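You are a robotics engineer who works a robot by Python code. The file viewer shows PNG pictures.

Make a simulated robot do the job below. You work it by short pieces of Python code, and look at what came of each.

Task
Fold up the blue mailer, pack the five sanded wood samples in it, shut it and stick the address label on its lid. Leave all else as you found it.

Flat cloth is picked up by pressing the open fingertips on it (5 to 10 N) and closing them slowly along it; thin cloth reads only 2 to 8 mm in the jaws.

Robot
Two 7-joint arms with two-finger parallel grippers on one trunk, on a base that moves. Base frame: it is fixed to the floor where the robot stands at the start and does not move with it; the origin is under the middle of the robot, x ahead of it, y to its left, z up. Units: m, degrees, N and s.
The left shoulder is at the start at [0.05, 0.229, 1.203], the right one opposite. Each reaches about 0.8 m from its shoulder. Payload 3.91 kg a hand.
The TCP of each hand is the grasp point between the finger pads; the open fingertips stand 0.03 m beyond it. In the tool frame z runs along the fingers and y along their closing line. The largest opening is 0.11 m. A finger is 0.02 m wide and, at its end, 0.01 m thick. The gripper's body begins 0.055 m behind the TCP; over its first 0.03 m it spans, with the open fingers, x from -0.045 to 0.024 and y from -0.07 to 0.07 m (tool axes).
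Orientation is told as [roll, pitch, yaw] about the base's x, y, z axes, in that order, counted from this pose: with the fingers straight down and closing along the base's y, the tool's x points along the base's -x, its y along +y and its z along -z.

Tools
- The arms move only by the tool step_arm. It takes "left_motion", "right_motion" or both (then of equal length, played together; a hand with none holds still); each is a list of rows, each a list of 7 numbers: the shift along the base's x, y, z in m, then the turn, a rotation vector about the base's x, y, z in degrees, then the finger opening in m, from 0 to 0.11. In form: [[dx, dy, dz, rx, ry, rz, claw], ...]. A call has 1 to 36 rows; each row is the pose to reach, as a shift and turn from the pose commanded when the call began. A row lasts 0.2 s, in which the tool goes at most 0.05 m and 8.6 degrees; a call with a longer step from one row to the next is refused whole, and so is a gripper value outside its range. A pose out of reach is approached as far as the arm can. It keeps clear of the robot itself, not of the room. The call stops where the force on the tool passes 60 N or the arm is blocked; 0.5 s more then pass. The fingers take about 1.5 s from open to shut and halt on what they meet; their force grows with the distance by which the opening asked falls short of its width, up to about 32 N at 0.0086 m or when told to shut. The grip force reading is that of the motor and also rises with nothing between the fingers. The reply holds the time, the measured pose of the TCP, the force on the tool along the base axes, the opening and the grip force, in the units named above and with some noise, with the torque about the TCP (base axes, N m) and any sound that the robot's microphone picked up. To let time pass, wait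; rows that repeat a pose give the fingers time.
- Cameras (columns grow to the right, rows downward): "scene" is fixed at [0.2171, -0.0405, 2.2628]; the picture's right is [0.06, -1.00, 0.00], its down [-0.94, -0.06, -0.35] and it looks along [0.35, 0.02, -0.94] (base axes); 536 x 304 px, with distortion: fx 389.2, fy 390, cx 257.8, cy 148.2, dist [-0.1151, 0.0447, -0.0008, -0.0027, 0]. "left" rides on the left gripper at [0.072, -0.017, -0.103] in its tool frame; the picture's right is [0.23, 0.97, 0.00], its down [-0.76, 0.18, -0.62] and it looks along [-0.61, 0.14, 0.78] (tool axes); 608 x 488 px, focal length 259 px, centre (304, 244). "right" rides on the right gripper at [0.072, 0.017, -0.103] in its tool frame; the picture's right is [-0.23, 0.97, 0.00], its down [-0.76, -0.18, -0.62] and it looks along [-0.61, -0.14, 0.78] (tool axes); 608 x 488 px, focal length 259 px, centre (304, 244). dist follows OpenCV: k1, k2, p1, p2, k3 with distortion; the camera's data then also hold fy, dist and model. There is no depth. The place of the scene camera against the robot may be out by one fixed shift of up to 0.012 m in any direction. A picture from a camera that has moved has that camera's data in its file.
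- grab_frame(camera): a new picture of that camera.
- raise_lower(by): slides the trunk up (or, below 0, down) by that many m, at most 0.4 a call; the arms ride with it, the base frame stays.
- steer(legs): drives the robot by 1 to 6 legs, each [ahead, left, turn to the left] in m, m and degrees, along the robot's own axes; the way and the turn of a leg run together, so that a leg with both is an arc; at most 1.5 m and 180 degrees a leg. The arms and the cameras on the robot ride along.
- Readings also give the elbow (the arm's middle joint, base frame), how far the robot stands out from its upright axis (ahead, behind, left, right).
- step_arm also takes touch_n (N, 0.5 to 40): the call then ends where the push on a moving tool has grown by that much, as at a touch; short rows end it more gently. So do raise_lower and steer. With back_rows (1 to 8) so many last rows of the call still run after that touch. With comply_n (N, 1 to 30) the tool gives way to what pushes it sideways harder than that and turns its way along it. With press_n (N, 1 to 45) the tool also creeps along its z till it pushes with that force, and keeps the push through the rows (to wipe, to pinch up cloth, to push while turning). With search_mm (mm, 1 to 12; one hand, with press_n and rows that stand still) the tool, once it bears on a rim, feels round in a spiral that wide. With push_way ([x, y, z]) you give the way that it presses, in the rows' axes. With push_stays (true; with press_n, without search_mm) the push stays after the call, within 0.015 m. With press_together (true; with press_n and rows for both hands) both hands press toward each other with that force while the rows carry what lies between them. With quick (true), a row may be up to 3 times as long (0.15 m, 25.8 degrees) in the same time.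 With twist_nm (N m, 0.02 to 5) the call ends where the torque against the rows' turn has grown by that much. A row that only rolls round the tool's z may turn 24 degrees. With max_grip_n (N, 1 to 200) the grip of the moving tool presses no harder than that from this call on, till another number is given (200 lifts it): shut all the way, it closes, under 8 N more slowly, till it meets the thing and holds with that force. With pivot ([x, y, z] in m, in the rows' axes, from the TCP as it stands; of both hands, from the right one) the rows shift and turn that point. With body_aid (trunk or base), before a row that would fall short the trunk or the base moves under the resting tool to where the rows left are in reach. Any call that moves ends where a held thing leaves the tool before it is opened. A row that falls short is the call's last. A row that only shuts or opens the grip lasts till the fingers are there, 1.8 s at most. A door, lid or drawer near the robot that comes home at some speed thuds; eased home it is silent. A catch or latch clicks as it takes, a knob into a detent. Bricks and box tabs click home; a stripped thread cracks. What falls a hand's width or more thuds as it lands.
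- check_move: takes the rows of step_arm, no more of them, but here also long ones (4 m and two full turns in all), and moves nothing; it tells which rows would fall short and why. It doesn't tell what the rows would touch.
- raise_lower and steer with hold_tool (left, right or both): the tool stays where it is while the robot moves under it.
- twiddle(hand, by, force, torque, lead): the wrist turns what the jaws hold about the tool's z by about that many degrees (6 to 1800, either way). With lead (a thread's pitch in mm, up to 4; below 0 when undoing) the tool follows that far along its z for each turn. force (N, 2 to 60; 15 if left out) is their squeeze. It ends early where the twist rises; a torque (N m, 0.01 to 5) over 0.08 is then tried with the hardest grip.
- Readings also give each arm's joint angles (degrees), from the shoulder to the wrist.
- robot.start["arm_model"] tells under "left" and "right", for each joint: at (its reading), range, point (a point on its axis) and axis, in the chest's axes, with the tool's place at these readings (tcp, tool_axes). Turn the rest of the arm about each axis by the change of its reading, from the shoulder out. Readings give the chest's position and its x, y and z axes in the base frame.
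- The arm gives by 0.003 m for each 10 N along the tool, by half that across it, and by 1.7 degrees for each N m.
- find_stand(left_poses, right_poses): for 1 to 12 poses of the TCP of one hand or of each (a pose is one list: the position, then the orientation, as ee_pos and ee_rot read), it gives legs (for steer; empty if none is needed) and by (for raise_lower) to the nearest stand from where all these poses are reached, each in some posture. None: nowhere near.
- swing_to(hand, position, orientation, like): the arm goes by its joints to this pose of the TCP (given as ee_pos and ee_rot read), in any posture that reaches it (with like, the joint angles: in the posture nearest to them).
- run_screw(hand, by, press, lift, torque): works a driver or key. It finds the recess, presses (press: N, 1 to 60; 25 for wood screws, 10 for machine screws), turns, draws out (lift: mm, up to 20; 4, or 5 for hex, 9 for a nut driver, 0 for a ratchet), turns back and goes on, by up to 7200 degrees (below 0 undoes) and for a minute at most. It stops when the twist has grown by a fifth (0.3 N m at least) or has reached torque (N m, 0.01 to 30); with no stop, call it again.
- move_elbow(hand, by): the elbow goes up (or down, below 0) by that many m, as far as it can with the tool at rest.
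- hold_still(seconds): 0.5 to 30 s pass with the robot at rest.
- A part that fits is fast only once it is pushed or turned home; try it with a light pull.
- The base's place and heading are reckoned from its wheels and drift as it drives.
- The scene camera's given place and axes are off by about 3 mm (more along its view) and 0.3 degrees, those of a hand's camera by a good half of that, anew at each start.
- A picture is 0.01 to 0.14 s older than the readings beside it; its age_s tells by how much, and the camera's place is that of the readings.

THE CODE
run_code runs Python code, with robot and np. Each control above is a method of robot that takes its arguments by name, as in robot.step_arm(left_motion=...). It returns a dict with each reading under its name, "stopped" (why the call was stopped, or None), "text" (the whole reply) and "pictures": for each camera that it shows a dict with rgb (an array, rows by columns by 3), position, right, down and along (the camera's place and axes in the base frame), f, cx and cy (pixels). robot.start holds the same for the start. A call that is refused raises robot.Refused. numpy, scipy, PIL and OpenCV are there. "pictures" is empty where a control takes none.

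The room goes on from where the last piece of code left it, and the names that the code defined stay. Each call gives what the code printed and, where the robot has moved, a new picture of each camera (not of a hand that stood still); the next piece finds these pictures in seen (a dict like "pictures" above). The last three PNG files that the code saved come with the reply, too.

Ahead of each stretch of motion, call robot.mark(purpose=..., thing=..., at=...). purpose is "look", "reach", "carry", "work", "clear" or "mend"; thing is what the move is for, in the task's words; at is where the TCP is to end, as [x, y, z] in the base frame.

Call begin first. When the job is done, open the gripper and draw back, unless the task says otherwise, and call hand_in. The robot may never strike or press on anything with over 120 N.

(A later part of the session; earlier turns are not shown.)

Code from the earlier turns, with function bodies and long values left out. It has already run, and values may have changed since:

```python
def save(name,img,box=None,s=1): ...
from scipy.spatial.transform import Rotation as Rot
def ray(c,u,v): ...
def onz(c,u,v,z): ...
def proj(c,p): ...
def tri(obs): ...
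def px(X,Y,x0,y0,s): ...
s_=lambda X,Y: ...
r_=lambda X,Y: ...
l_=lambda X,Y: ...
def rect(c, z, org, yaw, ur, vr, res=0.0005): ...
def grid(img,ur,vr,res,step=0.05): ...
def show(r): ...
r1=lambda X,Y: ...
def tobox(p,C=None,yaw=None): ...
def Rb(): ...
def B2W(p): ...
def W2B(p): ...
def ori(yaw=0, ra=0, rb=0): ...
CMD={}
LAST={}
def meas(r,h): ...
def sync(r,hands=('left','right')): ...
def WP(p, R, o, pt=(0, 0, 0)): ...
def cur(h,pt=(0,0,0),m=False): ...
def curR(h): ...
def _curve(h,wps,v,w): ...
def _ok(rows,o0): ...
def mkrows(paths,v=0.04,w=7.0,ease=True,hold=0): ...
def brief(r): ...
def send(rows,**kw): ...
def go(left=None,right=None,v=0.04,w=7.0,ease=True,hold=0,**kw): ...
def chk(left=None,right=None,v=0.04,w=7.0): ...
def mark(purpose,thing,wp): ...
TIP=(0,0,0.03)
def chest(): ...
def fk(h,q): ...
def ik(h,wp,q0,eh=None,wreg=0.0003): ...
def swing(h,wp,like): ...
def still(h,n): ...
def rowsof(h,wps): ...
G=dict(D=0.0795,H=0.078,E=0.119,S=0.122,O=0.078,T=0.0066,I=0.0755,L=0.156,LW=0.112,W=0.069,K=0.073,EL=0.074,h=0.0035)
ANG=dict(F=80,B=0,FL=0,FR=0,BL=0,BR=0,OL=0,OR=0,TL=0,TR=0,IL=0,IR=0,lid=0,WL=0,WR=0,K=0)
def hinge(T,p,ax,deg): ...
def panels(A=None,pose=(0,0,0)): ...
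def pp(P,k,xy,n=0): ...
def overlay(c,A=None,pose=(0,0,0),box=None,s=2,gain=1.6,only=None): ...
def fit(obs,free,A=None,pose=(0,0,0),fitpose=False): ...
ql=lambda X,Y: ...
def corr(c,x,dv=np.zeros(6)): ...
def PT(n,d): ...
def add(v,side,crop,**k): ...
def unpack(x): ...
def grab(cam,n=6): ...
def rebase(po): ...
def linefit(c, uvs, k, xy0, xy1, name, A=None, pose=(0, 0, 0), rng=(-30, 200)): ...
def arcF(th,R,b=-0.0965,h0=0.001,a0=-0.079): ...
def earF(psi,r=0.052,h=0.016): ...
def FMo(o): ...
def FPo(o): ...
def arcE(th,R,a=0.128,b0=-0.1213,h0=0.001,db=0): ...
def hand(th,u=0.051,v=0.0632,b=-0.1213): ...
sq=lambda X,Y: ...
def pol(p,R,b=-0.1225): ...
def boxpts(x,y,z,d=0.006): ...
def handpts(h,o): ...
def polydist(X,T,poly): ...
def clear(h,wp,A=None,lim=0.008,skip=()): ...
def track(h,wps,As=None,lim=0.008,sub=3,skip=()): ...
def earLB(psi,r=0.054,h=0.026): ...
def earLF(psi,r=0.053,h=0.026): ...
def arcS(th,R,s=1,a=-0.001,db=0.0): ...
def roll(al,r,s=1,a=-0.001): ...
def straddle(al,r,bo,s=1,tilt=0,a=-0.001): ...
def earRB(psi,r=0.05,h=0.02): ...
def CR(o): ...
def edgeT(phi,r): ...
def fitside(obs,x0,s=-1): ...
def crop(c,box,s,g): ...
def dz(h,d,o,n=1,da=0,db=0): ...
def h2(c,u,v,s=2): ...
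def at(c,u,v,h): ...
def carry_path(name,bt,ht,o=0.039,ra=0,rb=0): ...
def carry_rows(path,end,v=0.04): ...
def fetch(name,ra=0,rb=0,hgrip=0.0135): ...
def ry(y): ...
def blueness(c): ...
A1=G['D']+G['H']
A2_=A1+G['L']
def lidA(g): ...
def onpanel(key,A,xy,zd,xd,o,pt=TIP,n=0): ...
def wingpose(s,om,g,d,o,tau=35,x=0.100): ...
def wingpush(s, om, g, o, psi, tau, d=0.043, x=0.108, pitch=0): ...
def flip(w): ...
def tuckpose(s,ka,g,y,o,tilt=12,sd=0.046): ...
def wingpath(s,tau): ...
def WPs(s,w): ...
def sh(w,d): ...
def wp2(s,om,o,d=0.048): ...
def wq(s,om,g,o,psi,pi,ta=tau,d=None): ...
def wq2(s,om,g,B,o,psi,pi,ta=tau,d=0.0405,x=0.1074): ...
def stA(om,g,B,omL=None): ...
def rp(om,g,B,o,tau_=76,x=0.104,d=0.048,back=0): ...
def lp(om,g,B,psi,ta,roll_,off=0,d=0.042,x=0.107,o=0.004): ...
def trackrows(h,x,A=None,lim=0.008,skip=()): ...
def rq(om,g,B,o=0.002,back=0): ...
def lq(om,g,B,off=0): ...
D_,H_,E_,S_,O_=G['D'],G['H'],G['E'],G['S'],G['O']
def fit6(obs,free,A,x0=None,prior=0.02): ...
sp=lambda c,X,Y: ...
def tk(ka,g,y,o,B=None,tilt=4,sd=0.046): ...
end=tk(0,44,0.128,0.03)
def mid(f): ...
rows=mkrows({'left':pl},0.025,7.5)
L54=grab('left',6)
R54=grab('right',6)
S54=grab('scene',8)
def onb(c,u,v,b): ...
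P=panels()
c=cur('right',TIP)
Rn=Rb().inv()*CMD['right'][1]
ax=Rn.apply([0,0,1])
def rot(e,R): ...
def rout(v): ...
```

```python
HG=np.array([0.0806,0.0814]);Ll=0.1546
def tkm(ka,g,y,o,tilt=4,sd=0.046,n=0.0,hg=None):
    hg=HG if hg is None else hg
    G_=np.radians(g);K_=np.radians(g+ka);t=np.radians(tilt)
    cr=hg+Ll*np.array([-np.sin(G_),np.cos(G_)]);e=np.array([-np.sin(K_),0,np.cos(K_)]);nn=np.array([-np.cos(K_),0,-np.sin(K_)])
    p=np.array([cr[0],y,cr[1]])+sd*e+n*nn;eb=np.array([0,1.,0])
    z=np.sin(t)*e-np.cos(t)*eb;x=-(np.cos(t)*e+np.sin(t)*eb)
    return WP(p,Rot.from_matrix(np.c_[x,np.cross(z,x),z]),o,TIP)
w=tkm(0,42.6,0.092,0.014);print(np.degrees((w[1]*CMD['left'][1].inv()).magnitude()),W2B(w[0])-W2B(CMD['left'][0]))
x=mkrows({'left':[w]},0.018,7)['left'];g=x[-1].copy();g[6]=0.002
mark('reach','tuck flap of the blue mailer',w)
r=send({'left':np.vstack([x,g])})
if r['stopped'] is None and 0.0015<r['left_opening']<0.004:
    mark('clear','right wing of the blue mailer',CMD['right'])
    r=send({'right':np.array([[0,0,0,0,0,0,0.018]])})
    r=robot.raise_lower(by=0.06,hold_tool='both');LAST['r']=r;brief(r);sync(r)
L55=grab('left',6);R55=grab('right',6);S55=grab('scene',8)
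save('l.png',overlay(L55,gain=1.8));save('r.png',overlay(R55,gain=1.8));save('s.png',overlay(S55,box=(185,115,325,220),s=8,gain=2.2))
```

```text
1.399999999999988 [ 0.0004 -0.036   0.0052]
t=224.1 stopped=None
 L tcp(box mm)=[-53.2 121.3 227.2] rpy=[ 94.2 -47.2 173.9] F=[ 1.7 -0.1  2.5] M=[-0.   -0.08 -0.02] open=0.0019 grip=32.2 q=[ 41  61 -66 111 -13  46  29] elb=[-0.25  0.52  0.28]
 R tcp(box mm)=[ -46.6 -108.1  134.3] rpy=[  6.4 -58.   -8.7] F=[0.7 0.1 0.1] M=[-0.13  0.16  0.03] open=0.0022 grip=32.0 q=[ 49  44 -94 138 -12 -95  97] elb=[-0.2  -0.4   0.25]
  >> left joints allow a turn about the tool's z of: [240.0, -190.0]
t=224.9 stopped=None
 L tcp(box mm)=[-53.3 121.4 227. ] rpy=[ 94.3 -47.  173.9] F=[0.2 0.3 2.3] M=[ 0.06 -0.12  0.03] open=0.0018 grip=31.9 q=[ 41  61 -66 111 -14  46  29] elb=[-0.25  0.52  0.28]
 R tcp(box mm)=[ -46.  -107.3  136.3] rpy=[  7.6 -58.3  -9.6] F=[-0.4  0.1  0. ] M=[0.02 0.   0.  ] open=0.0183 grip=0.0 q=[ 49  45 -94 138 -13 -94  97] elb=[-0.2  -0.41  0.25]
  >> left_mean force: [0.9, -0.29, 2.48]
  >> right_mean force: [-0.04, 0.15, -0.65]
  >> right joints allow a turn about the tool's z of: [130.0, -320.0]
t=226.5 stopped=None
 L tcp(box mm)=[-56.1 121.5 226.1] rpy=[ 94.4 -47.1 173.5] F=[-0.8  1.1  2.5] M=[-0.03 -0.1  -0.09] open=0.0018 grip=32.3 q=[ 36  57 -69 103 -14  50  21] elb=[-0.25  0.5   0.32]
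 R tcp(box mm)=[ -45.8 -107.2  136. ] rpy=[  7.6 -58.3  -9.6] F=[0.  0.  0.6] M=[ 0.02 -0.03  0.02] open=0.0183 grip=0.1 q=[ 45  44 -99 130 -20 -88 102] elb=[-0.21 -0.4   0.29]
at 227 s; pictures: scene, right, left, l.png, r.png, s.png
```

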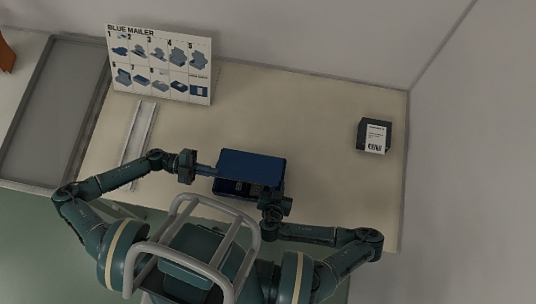

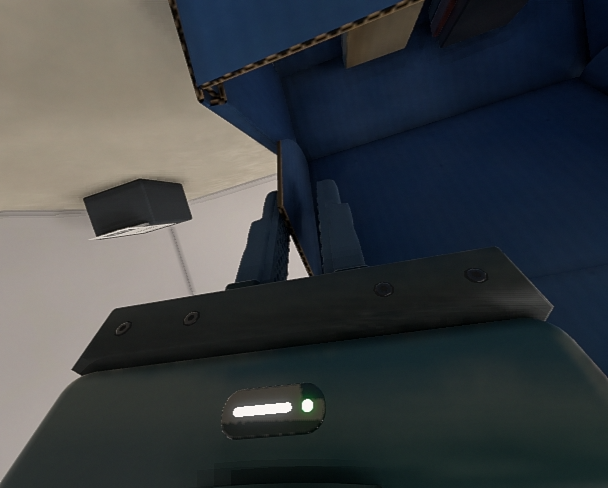

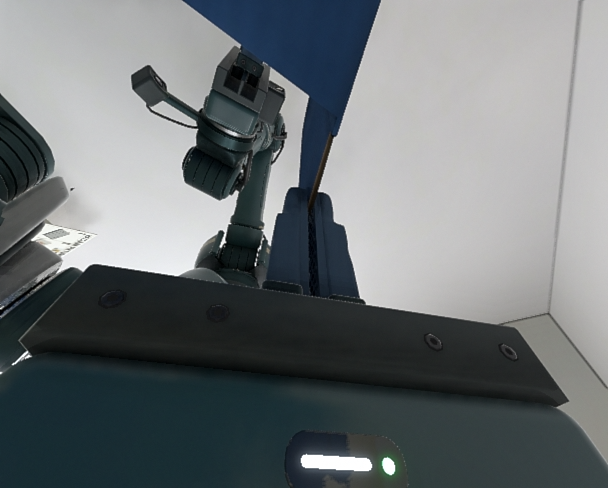

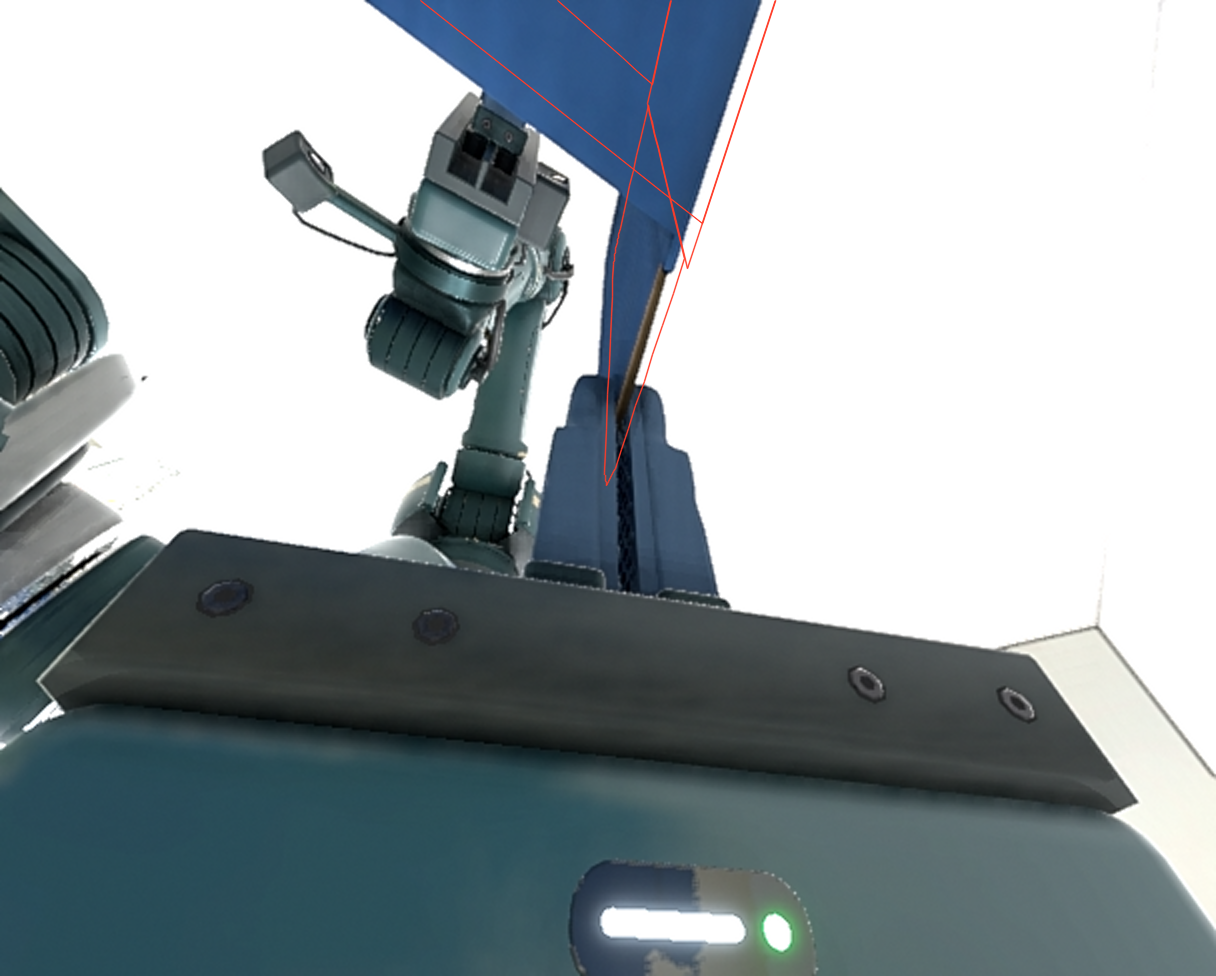

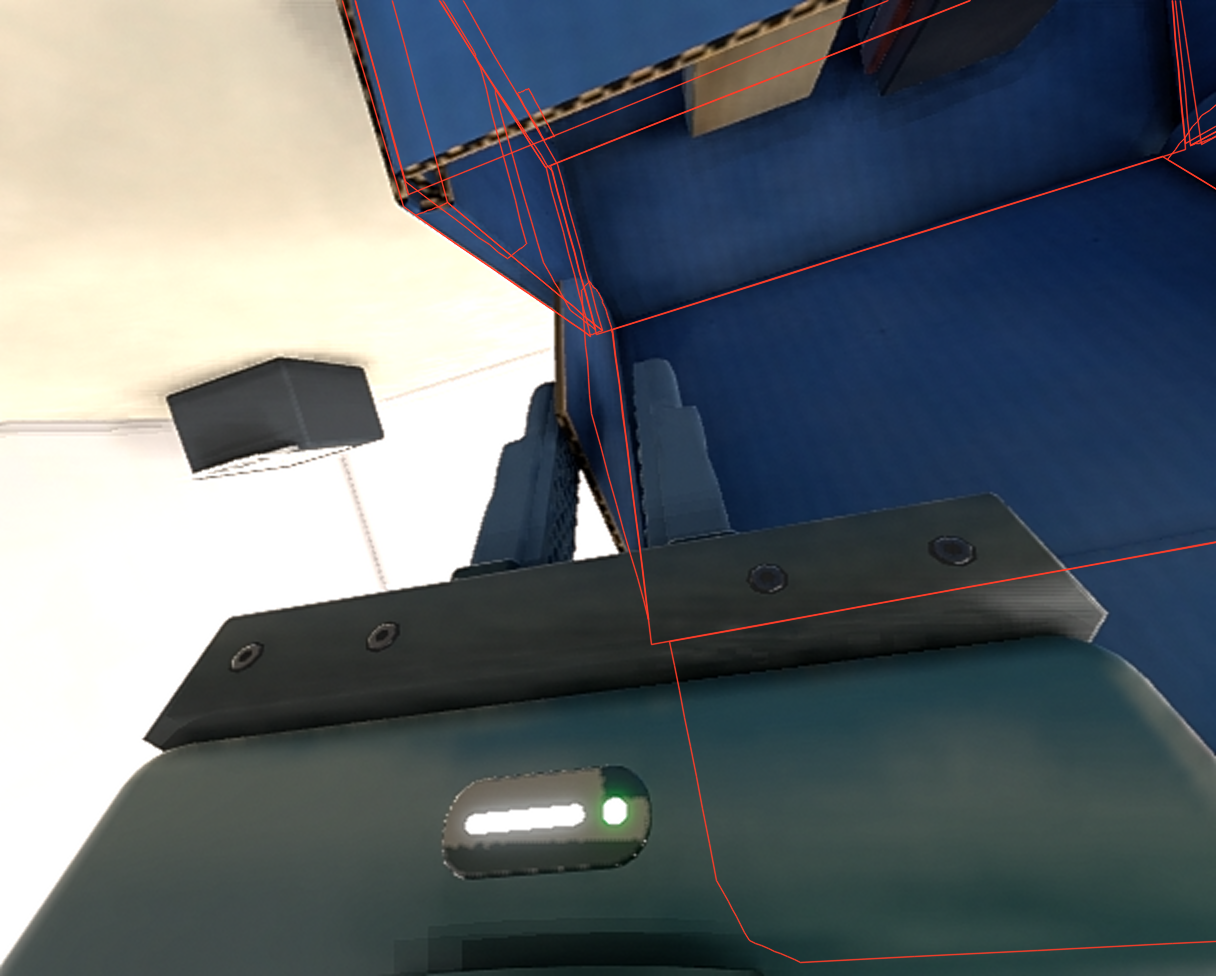

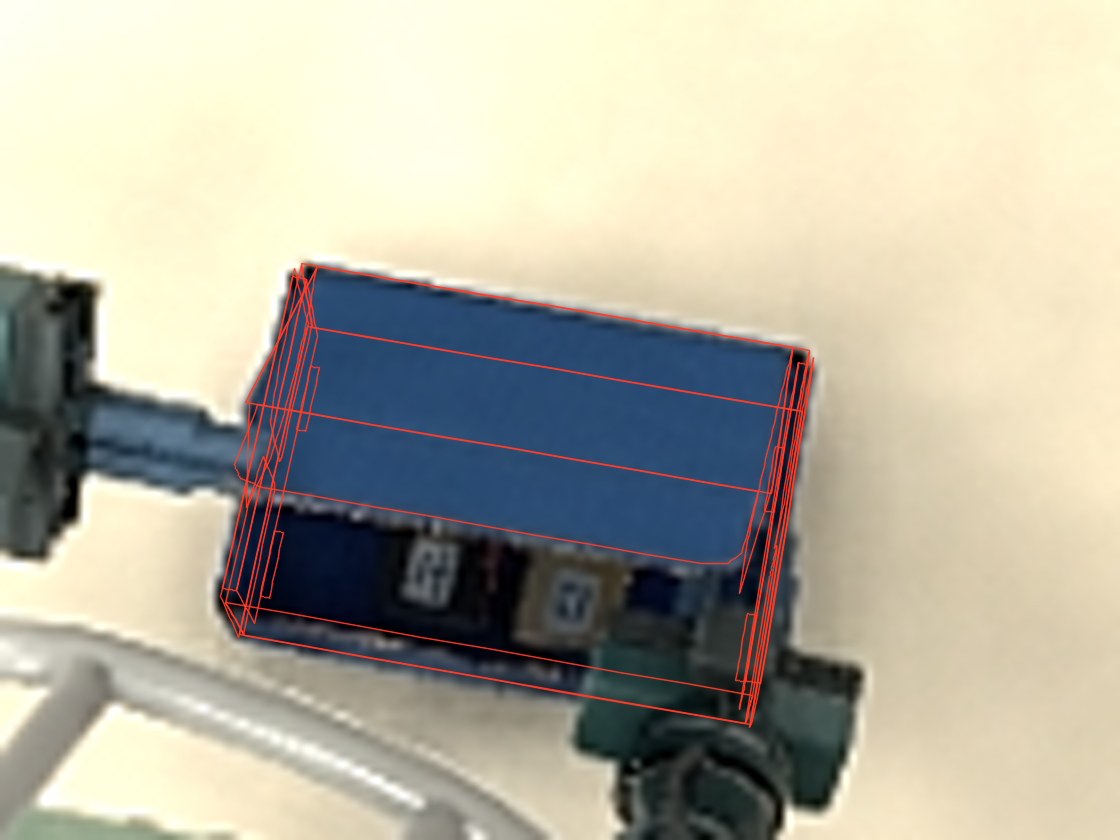

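```python
ANG.update({'lid':47.6,'WL':88,'WR':87})
c=cur('right',TIP);Rn=Rb().inv()*CMD['right'][1];ax=Rn.apply([0,0,1]);p1=c-ax*0.036
w=[WP(c-ax*0.02+[0,-0.002,0],Rn,0.02,TIP),WP(p1+[0,-0.008,0],Rn,0.02,TIP),WP(p1+[0,-0.05,0.002],Rn,0.016,TIP),WP(p1+[0.02,-0.10,0.015],rot([0,8,6],Rn),0.012,TIP),WP([0.015,-0.195,0.21],ori(0,8,-22),0.02,TIP),WP([0.02,-0.125,0.24],ori(0,6,-8),0.03,TIP),WP([0.0,-0.03,0.215],ori(0,4,-4),0.04,TIP)]
x=mkrows({'right':w},0.026,7)['right'];trackrows('right',x,lim=0.012)
t=robot.check_move(right_motion=np.round(x,5).tolist())['text'];print(len(x),t)
track('right',w,lim=0)
```

```text
right 0 ['f-/WR 1']
right 2 ['f+/WR 12']
18 every row is in reach
0 [  44   44 -100  134  -21  -91  102]  
1 [  43   46 -101  137  -23  -93  101]  
2 [  44   56 -102  139  -24  -86  104]  
3 [ 54  73 -98 141  -5 -63  95]  
4 [ 73  65 -81 126  65 -71  61]  
5 [ 81  46 -80 114  81 -87  65]  
6 [ 80  29 -83 108  79 -90  78]
at 227 s; pictures: scene
```

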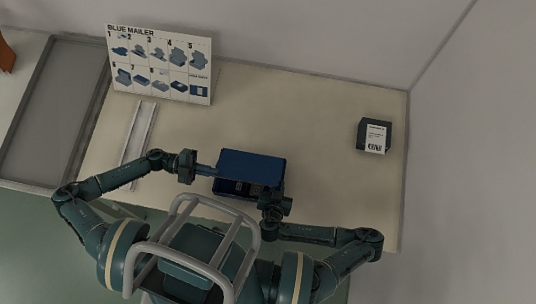

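```python
mark('reach','lid of the blue mailer',w[-1])
r=send({'right':x})
L56=grab('left',10);R56=grab('right',8);S56=grab('scene',8)
save('l.png',crop(L56,(170,0,400,230),5,2.2));save('r.png',overlay(R56,gain=1.8));save('s.png',overlay(S56,box=(185,115,325,220),s=8,gain=2.2))
```

```text
t=230.5 stopped=None
 L tcp(box mm)=[-54.6 121.4 225.8] rpy=[ 94.5 -47.2 173.6] F=[0.1 0.1 2.6] M=[-0.01 -0.07 -0.09] open=0.0018 grip=31.7 q=[ 36  56 -69 102 -14  50  21] elb=[-0.25  0.5   0.32]
 R tcp(box mm)=[ -1.3 -33.3 244.5] rpy=[ 3.7 -4.3  0.1] F=[ 0.1  0.6 -0.2] M=[ 0.02 -0.02  0.  ] open=0.0398 grip=0.1 q=[ 84  29 -89 108  81 -85  78] elb=[-0.1  -0.34  0.44]
  >> right joints allow a turn about the tool's z of: [90.0, -250.0]
at 230 s; pictures: scene, right, l.png, r.png, s.png
```

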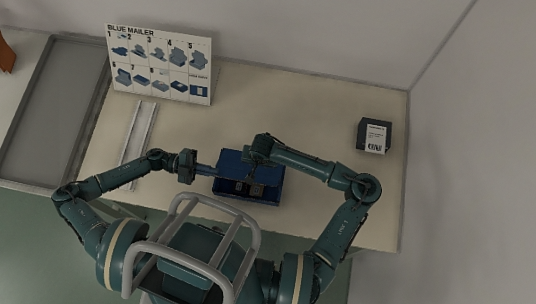

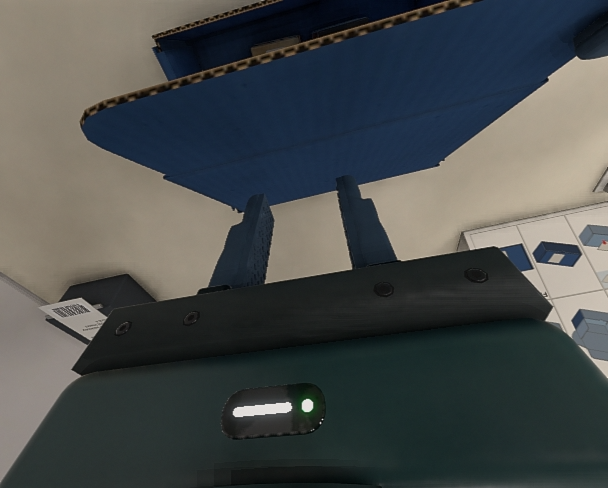

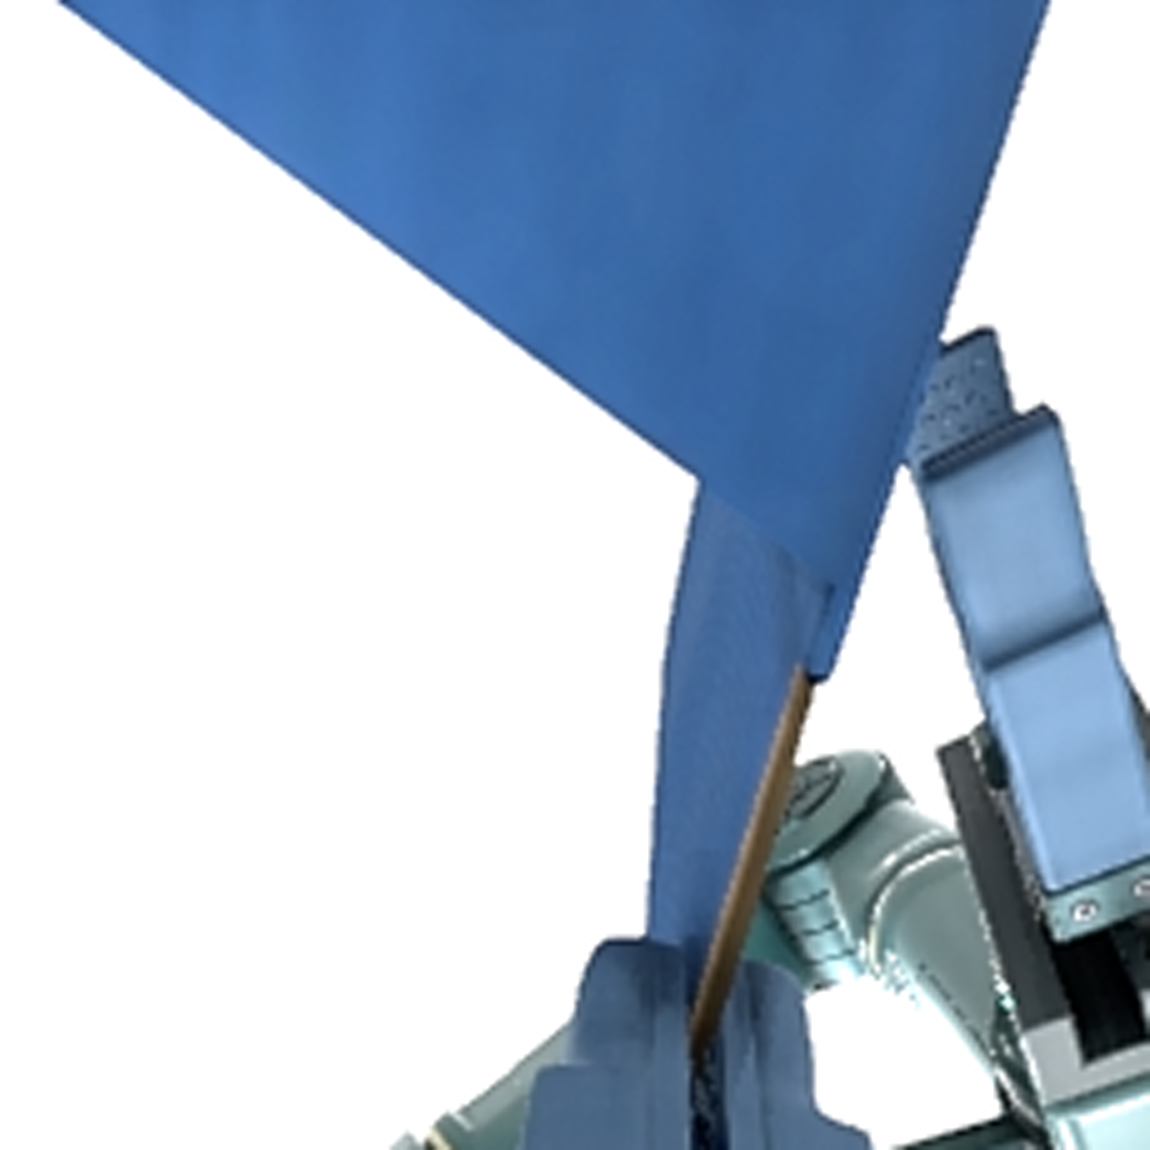

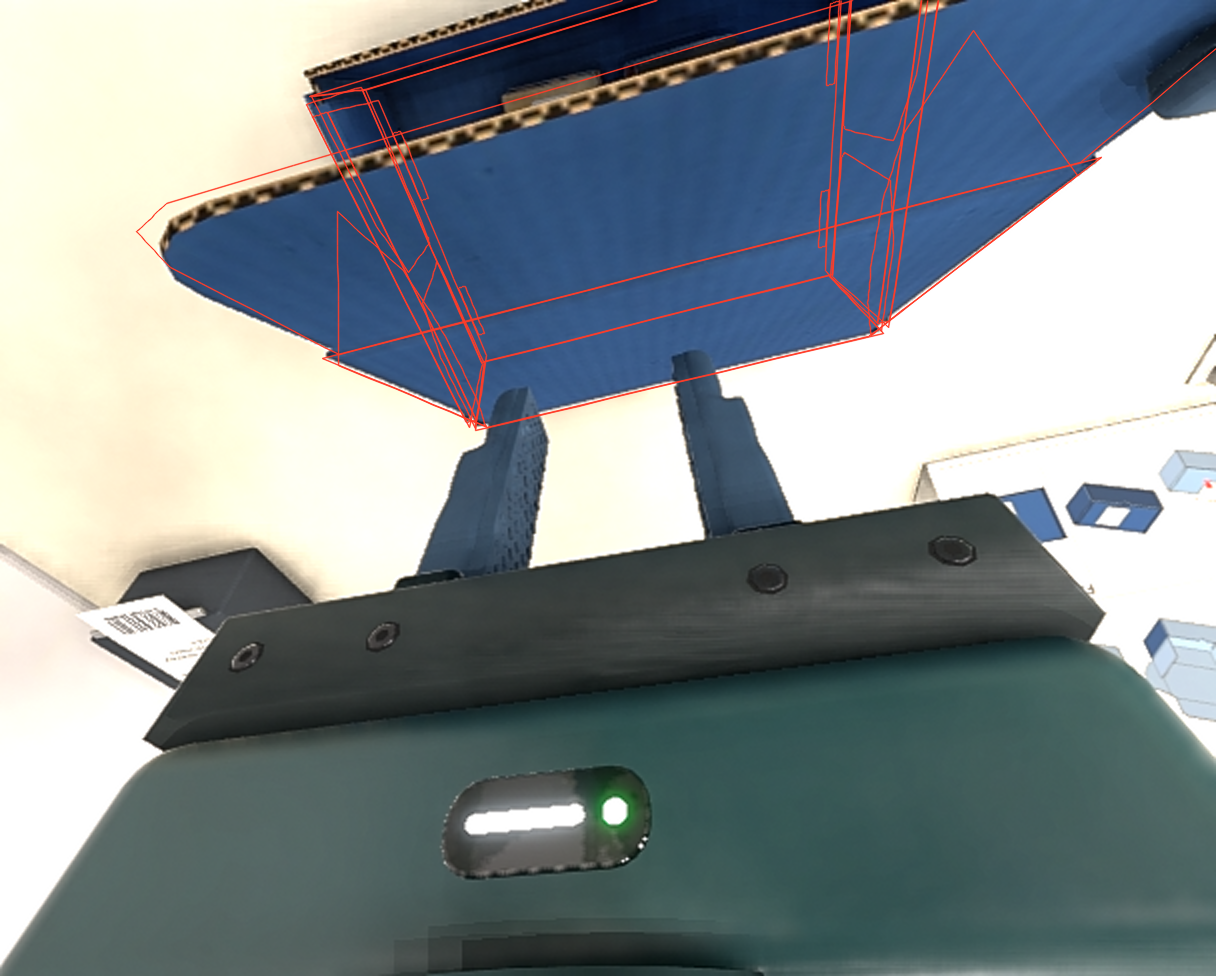

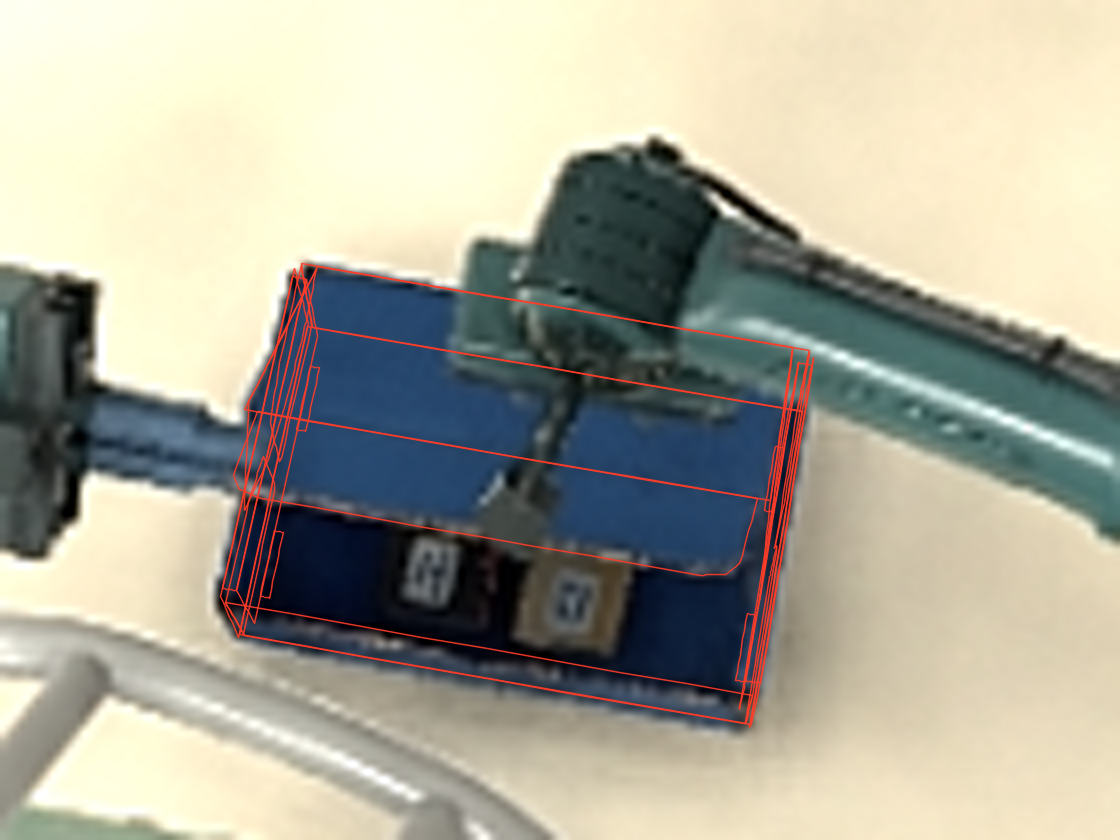

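```python
p,R=meas(LAST['r'],'left')
def tray(c,u,v):
    o_,d_=ray(c,u,v);return R.inv().apply(o_-p),R.inv().apply(d_)
o_,d_=tray(L56,*px(703,1042,170,0,5));e0=o_+d_*(0.01-o_[0])/d_[0];print('edge at pad side',np.round(e0,4))
bt=R.inv().apply(Rb().apply([0,1,0]));print('b axis in tool',np.round(bt,3))
for nm,uv,db in (('crease',(808,672),0),('wing0',(832,585),0.0069),('wing1',(58,0),0.009),('lid',(1048,0),0.0054)):
    o_,d_=tray(L56,*px(*uv,170,0,5));q=o_+d_*((e0-o_)@bt+db)/(d_@bt);print(nm,np.round(q,4),np.round(W2B(p+R.apply(q)),4))
sp=lambda c,X,Y:(c,*px(X,Y,185,115,8))
obs=[('F',(-D_-H_,-E_),0,h2(R56,307,76)),('OR',(-.0805,-S_-O_),-.0006,h2(R56,306,98)),('K',(A2_,-.1134),-.0012,h2(R56,329,352)),('K',(A2_,.1134),-.0012,h2(R56,1097,157)),('B',(D_+H_,E_),0,h2(R56,882,327)),('B',(D_+H_,-E_),0,h2(R56,474,425)),
('B',(D_+H_,E_),0,sp(S56,300,266)),('F',(-D_-H_,E_),0,sp(S56,221,602)),('F',(-D_-H_,-E_),0,sp(S56,754,702)),('base',(-D_,-E_),0,sp(S56,750,727))]
Bf,t6,R6=fit6(obs,['B','lid','F'],{},prior=0.3)
P=panels(Bf)
for k,xy in [('F',(-D_-H_,E_)),('F',(-D_-H_,-E_)),('lid',(A1,.1134)),('lid',(A1,-.1134)),('K',(A2_,.108)),('K',(A2_,-.108))]: print(k,np.round(R6.apply(pp(P,k,xy))+t6,4))
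T=P['K'][0];nK=R6.apply(T[:3,2]);c0=R6.apply(pp(P,'K',(A2_,0))[0])+t6;eK=R6.apply(T[:3,0])
for uv in [(200,213),(560,108),(900,12)]:
    o_,d_=ray(*h2(R56,*uv));o_=W2B(o_);d_=Rb().inv().apply(d_);q=o_+d_*((c0-o_)@nK)/(d_@nK);print('tip',np.round(q,4),'K len %.4f'%((q-c0)@eK))
```

```text
edge at pad side [ 0.01   -0.0003  0.0107]
b axis in tool [-0.076 -0.003 -0.997]
crease [ 0.0453 -0.0007  0.0081] [-0.025   0.11    0.1925]
wing0 [ 0.0531 -0.002   0.0006] [-0.0202  0.1169  0.1856]
wing1 [ 0.0717 -0.0509 -0.0028] [-0.0435  0.119   0.1386]
lid [ 0.0838  0.0005 -0.0003] [0.0024 0.1154 0.1647]
{'B': 87.1, 'lid': 47.5, 'F': 84.9} t mm [-1.4  0.  -2.5] rot [-0.6   0.7  -0.52] res [-0.6  1.7  0.1  0.4 -0.3  0.1  0.5 -0.1 -1.6  1.  -0.1 -0.   0.4  0.3
 -0.1  2.  -2.3  1.  -2.4  0.4]
F [[-0.0852  0.1229  0.0766]]
F [[-0.0874 -0.1197  0.0792]]
lid [[0.0836 0.1135 0.0748]]
lid [[ 0.0816 -0.1133  0.0772]]
K [[-0.0236  0.1102  0.1863]]
K [[-0.0255 -0.1057  0.1886]]
tip [-0.0714 -0.0902  0.2364] K len 0.0664
tip [-0.0714 -0.0241  0.2362] K len 0.0673
tip [-0.0709  0.0314  0.2357] K len 0.0673
at 230 s; pictures: none, as the robot has not moved
```

```python
save('l.png',crop(L56,(255,175,365,300),9,2.6))
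for nm,uv in (('tip in',(686,945)),('tip out',(598,942)),('shoulder in',(566,1066)),('shoulder out',(537,1070)),('lower',(525,1148)),('o tip',(785,975)),('o sh in',(820,1115)),('o sh out',(862,1135))):
    o_,d_=tray(L56,*px(*uv,170,0,5));q=o_+d_*(0.01-o_[0])/d_[0];print(nm,np.round(q,4))
```

```text
tip in [ 0.01   -0.0018  0.0302]
tip out [ 0.01   -0.0112  0.0267]
shoulder in [ 0.01   -0.0129  0.0018]
shoulder out [ 0.01   -0.0154  0.0002]
lower [ 0.01   -0.0154 -0.0115]
o tip [0.01   0.009  0.0281]
o sh in [0.01   0.0106 0.002 ]
o sh out [0.01   0.0144 0.    ]
at 230 s; pictures: l.png
```

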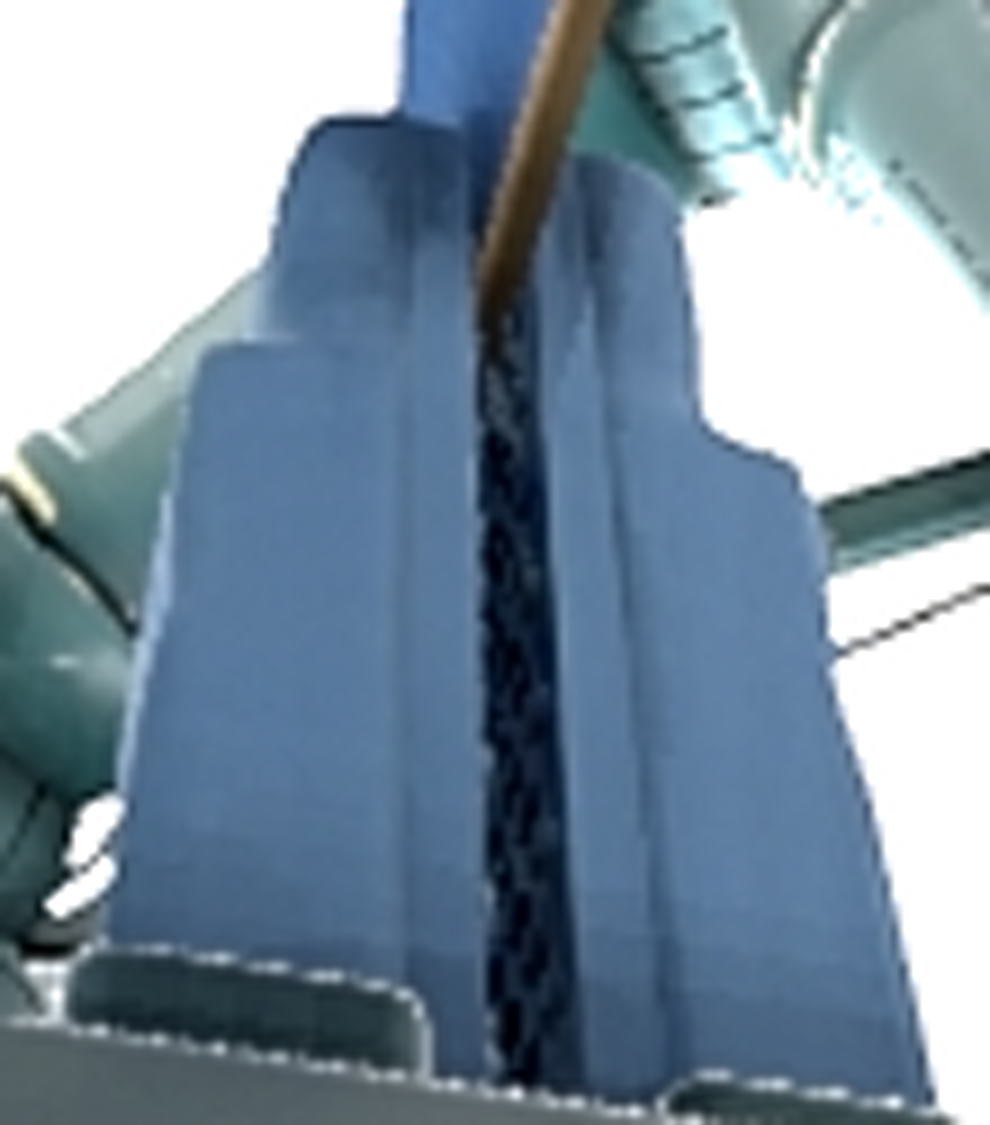

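```python
sync(LAST['r'],['left'])
LP0=[CMD['left'][0].copy(),CMD['left'][1]]
bax=(Rb()*Rot.from_euler('z',-0.3,degrees=True)).apply([0,1,0])
CR0=LP0[0]+LP0[1].apply([0.0453,-0.0005,0.008]);HG0=B2W([0.0832,0.11,0.0805]);G0=43.8
print(W2B(CR0),np.linalg.norm(CR0-HG0))
def tkr(ka,g,o=0.002,n=0,out=0):
    R1=Rot.from_rotvec(-bax*np.radians(ka));R2=Rot.from_rotvec(-bax*np.radians(g-G0))
    p=CR0+R1.apply(LP0[0]-CR0);p=HG0+R2.apply(p-HG0);R=R2*R1*LP0[1]
    return [p+R.apply([0,n,0])+bax*out,R,o]
ANG.update({'B':87,'F':85});G['K']=0.069
FS=[(20,45),(40,47),(60,50),(80,54),(98,59)]
wl=[tkr(k,g) for k,g in FS]
track('left',wl,[{'K':k,'lid':g+3} for k,g in FS],lim=0.012,sub=1)
t=chk(wl,None,v=0.012,w=7)['text']
if 'every row' in t:
    mark('work','tuck flap of the blue mailer',wl[-1])
    r=go(wl,None,v=0.012,w=7)
    A={'K':98,'lid':62}
    L57=grab('left',8);R57=grab('right',8);S57=grab('scene',8)
    save('l.png',overlay(L57,A,gain=1.8));save('r.png',overlay(R57,A,gain=1.8));save('s.png',overlay(S57,A,box=(185,115,325,220),s=8,gain=2.2))
```

```text
[-0.0248  0.11    0.1926] 0.1557005932997575
0 [ 31  56 -65 102 -19  51   1]  1.0:f+/K 3,f-/K 1
1 [ 26  54 -61 101 -24  52 -19]  1.0:f+/K 4,f-/K 1
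2 [ 21  52 -57  99 -29  53 -41]  1.0:f+/K 4,f-/K 1
3 [ 17  48 -53  95 -35  55 -64]  1.0:f+/K 4,f-/K 1
4 [ 14  44 -48  91 -39  57 -86]  1.0:f+/K 4,f-/K 1,f-/WL 6
18 rows: every row is in reach
t=234.4 stopped=None
 L tcp(box mm)=[-69.7 120.7 118.3] rpy=[ 81.2  64.8 169.7] F=[ 0.1 -0.8 -0.8] M=[ 0.3   0.19 -0.02] open=0.0019 grip=31.6 q=[ 15  45 -48  91 -39  57 -85] elb=[-0.3   0.46  0.24]
 R tcp(box mm)=[ -1.3 -33.4 244.5] rpy=[ 3.8 -4.3  0.2] F=[-0.9 -0.6 -0.2] M=[-0.03  0.02 -0.03] open=0.0398 grip=0.2 q=[ 84  29 -89 108  81 -85  78] elb=[-0.1  -0.34  0.44]
  >> left joints allow a turn about the tool's z of: [100.0, -310.0]
at 234 s; pictures: scene, left, l.png, r.png, s.png
```

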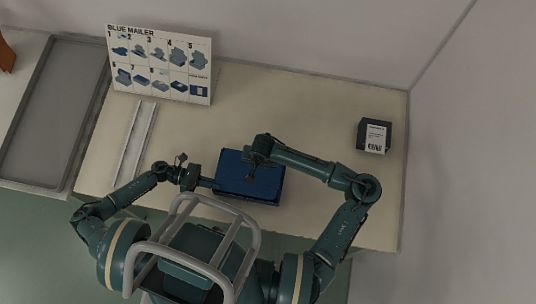

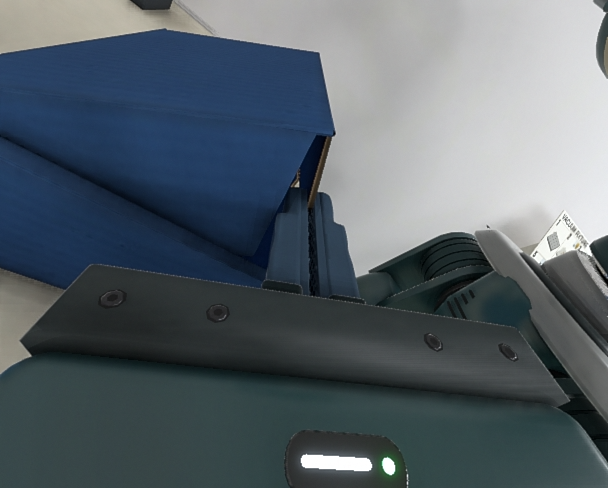

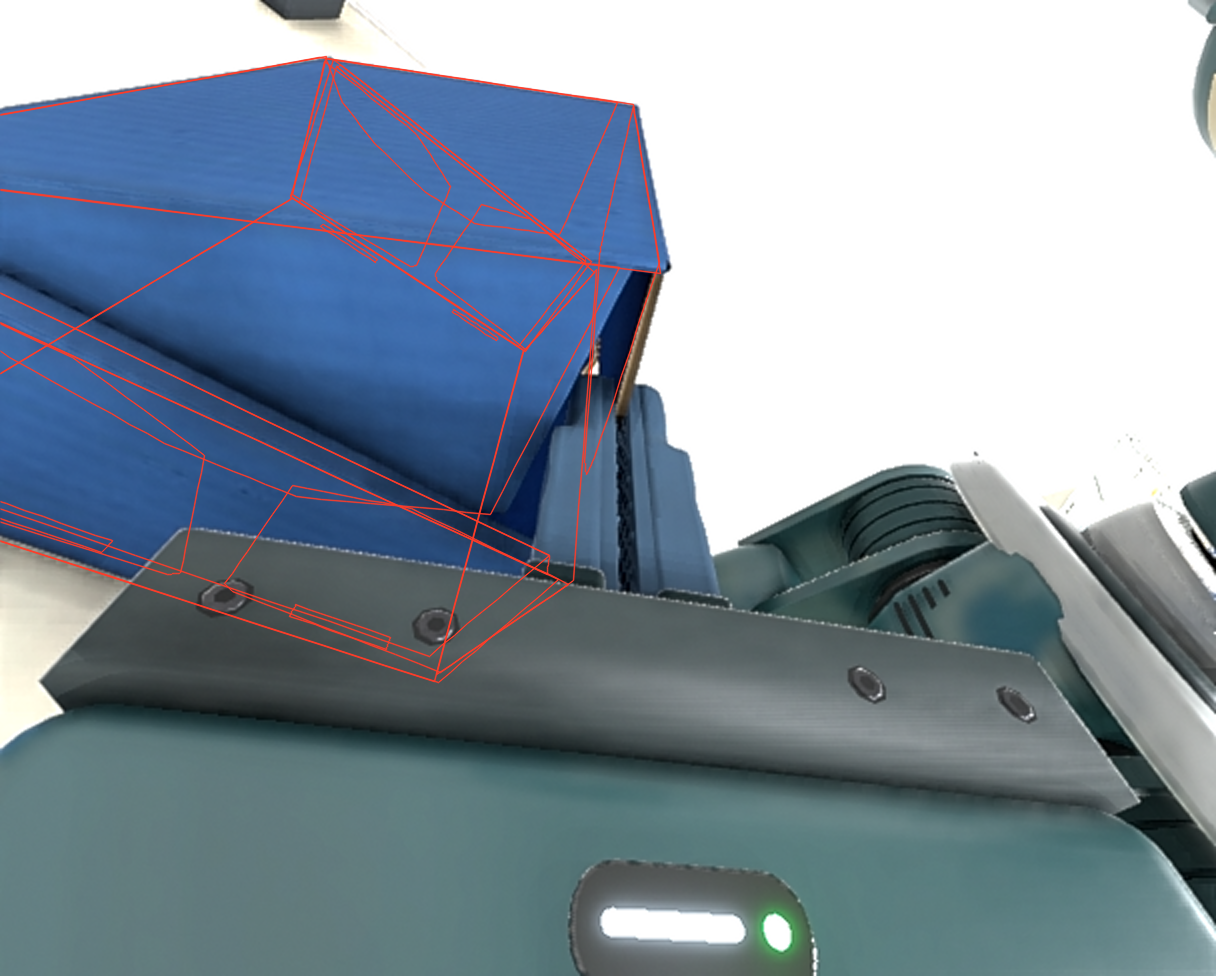

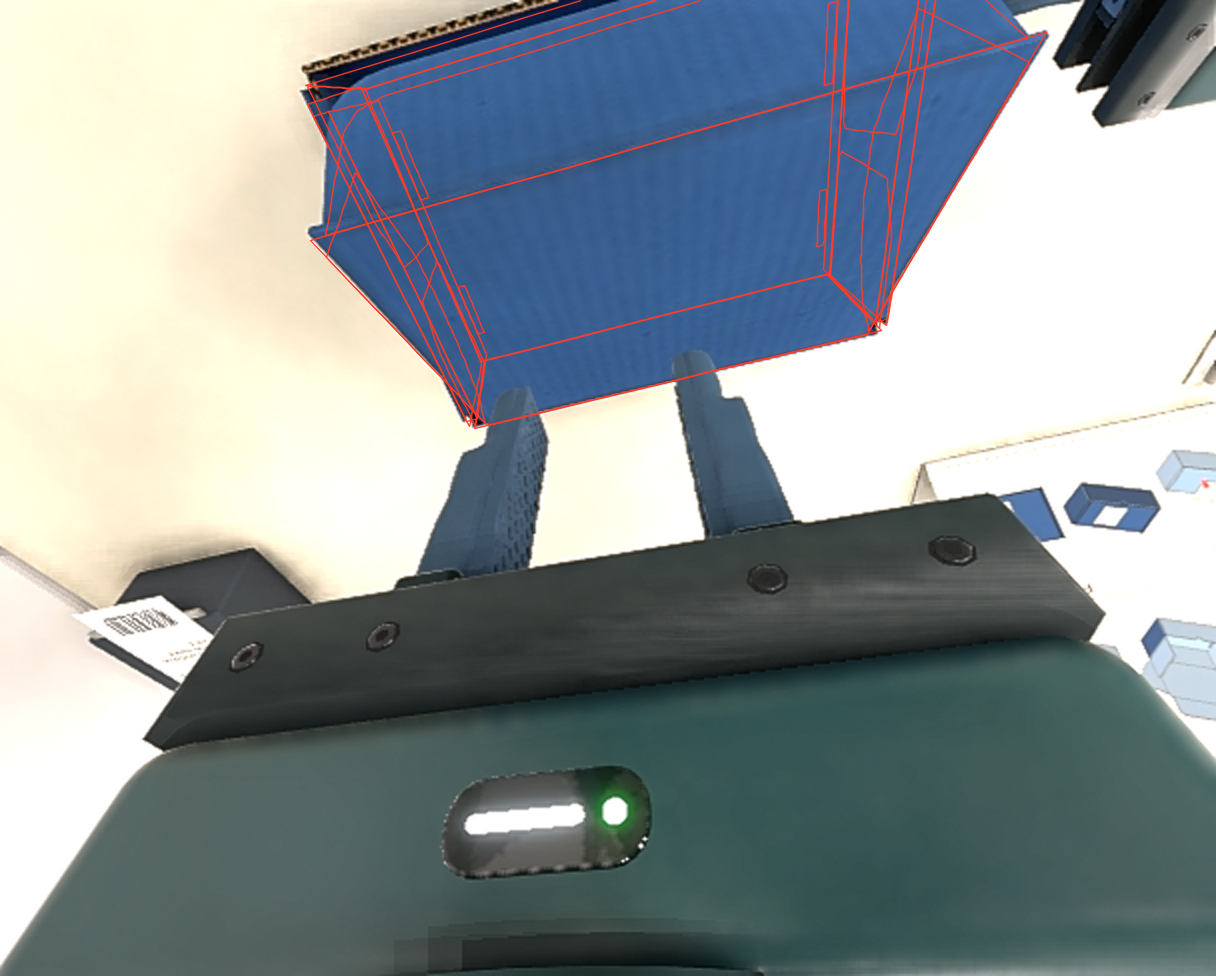

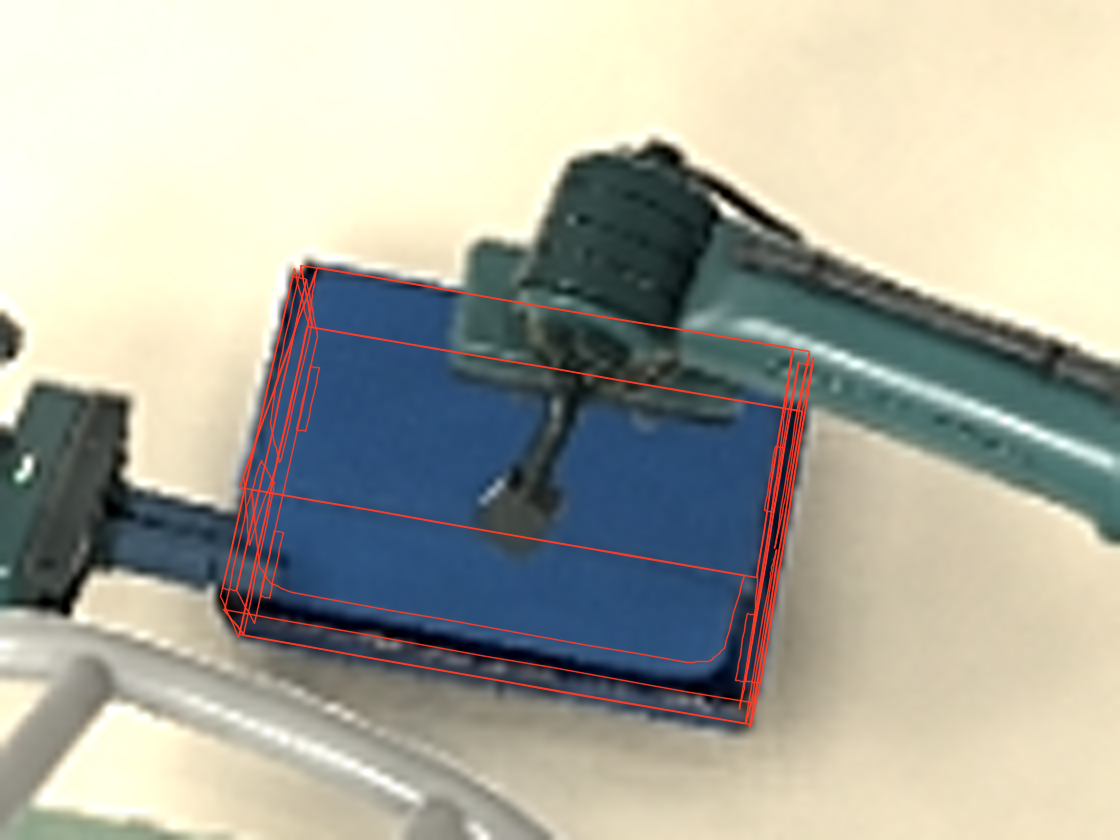

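```python
CFr=(0.01,0,0.03)
def lidpt(g,x,n=0.0012,b=-0.012,hg=(0.0832,0.0805)):
    t=np.radians(g);return np.array([hg[0]-x*np.sin(t)+n*np.cos(t),b,hg[1]+x*np.cos(t)+n*np.sin(t)])
RP=ori(0,0,-4)
wl=[tkr(98.5,63),tkr(98.5,67)]
wr=[WP(lidpt(67,0.122,0.012),RP,0.04,CFr)]
rows=mkrows({'left':wl,'right':wr},0.02,2)
trackrows('left',rows['left'][-1:],{'K':98.5,'lid':70},lim=0.008);print(len(rows['left']))
mark('work','tuck flap of the blue mailer',wl[-1])
r=send(rows)
A={'K':97,'lid':70}
L58=grab('left',8);R58=grab('right',8);S58=grab('scene',8)
save('l.png',np.clip(L58['rgb']*2.2,0,255),(100,100,400,320),4);save('r.png',overlay(R58,A,gain=1.8));save('s.png',overlay(S58,A,box=(185,115,325,220),s=8,gain=2.2))
```

```text
left 0 ['f+/K 4', 'f+/OL 8', 'f+/TL 8', 'f-/K 1', 'f-/FL 6', 'f-/OL 3', 'f-/TL 3', 'f-/IL 5', 'f-/WL 6']
6
t=236.1 stopped=None
 L tcp(box mm)=[-71.3 122.3  96.8] rpy=[ 75.7  73.2 164.7] F=[0.4 0.  0.9] M=[0.17 0.18 0.08] open=0.0018 grip=32.1 q=[ 12  42 -47  89 -41  58 -95] elb=[-0.3   0.46  0.23]
 R tcp(box mm)=[-15.8 -11.3 169.1] rpy=[ 0.  -4.4  0.1] F=[ 0.4  0.1 -0.5] M=[ 0.01  0.01 -0.03] open=0.0398 grip=0.1 q=[ 79  23 -96 105  73 -82  83] elb=[-0.09 -0.31  0.4 ]
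  >> left joints allow a turn about the tool's z of: [90.0, -320.0]
  >> right joints allow a turn about the tool's z of: [110.0, -250.0]
at 236 s; pictures: scene, right, left, l.png, r.png, s.png
```

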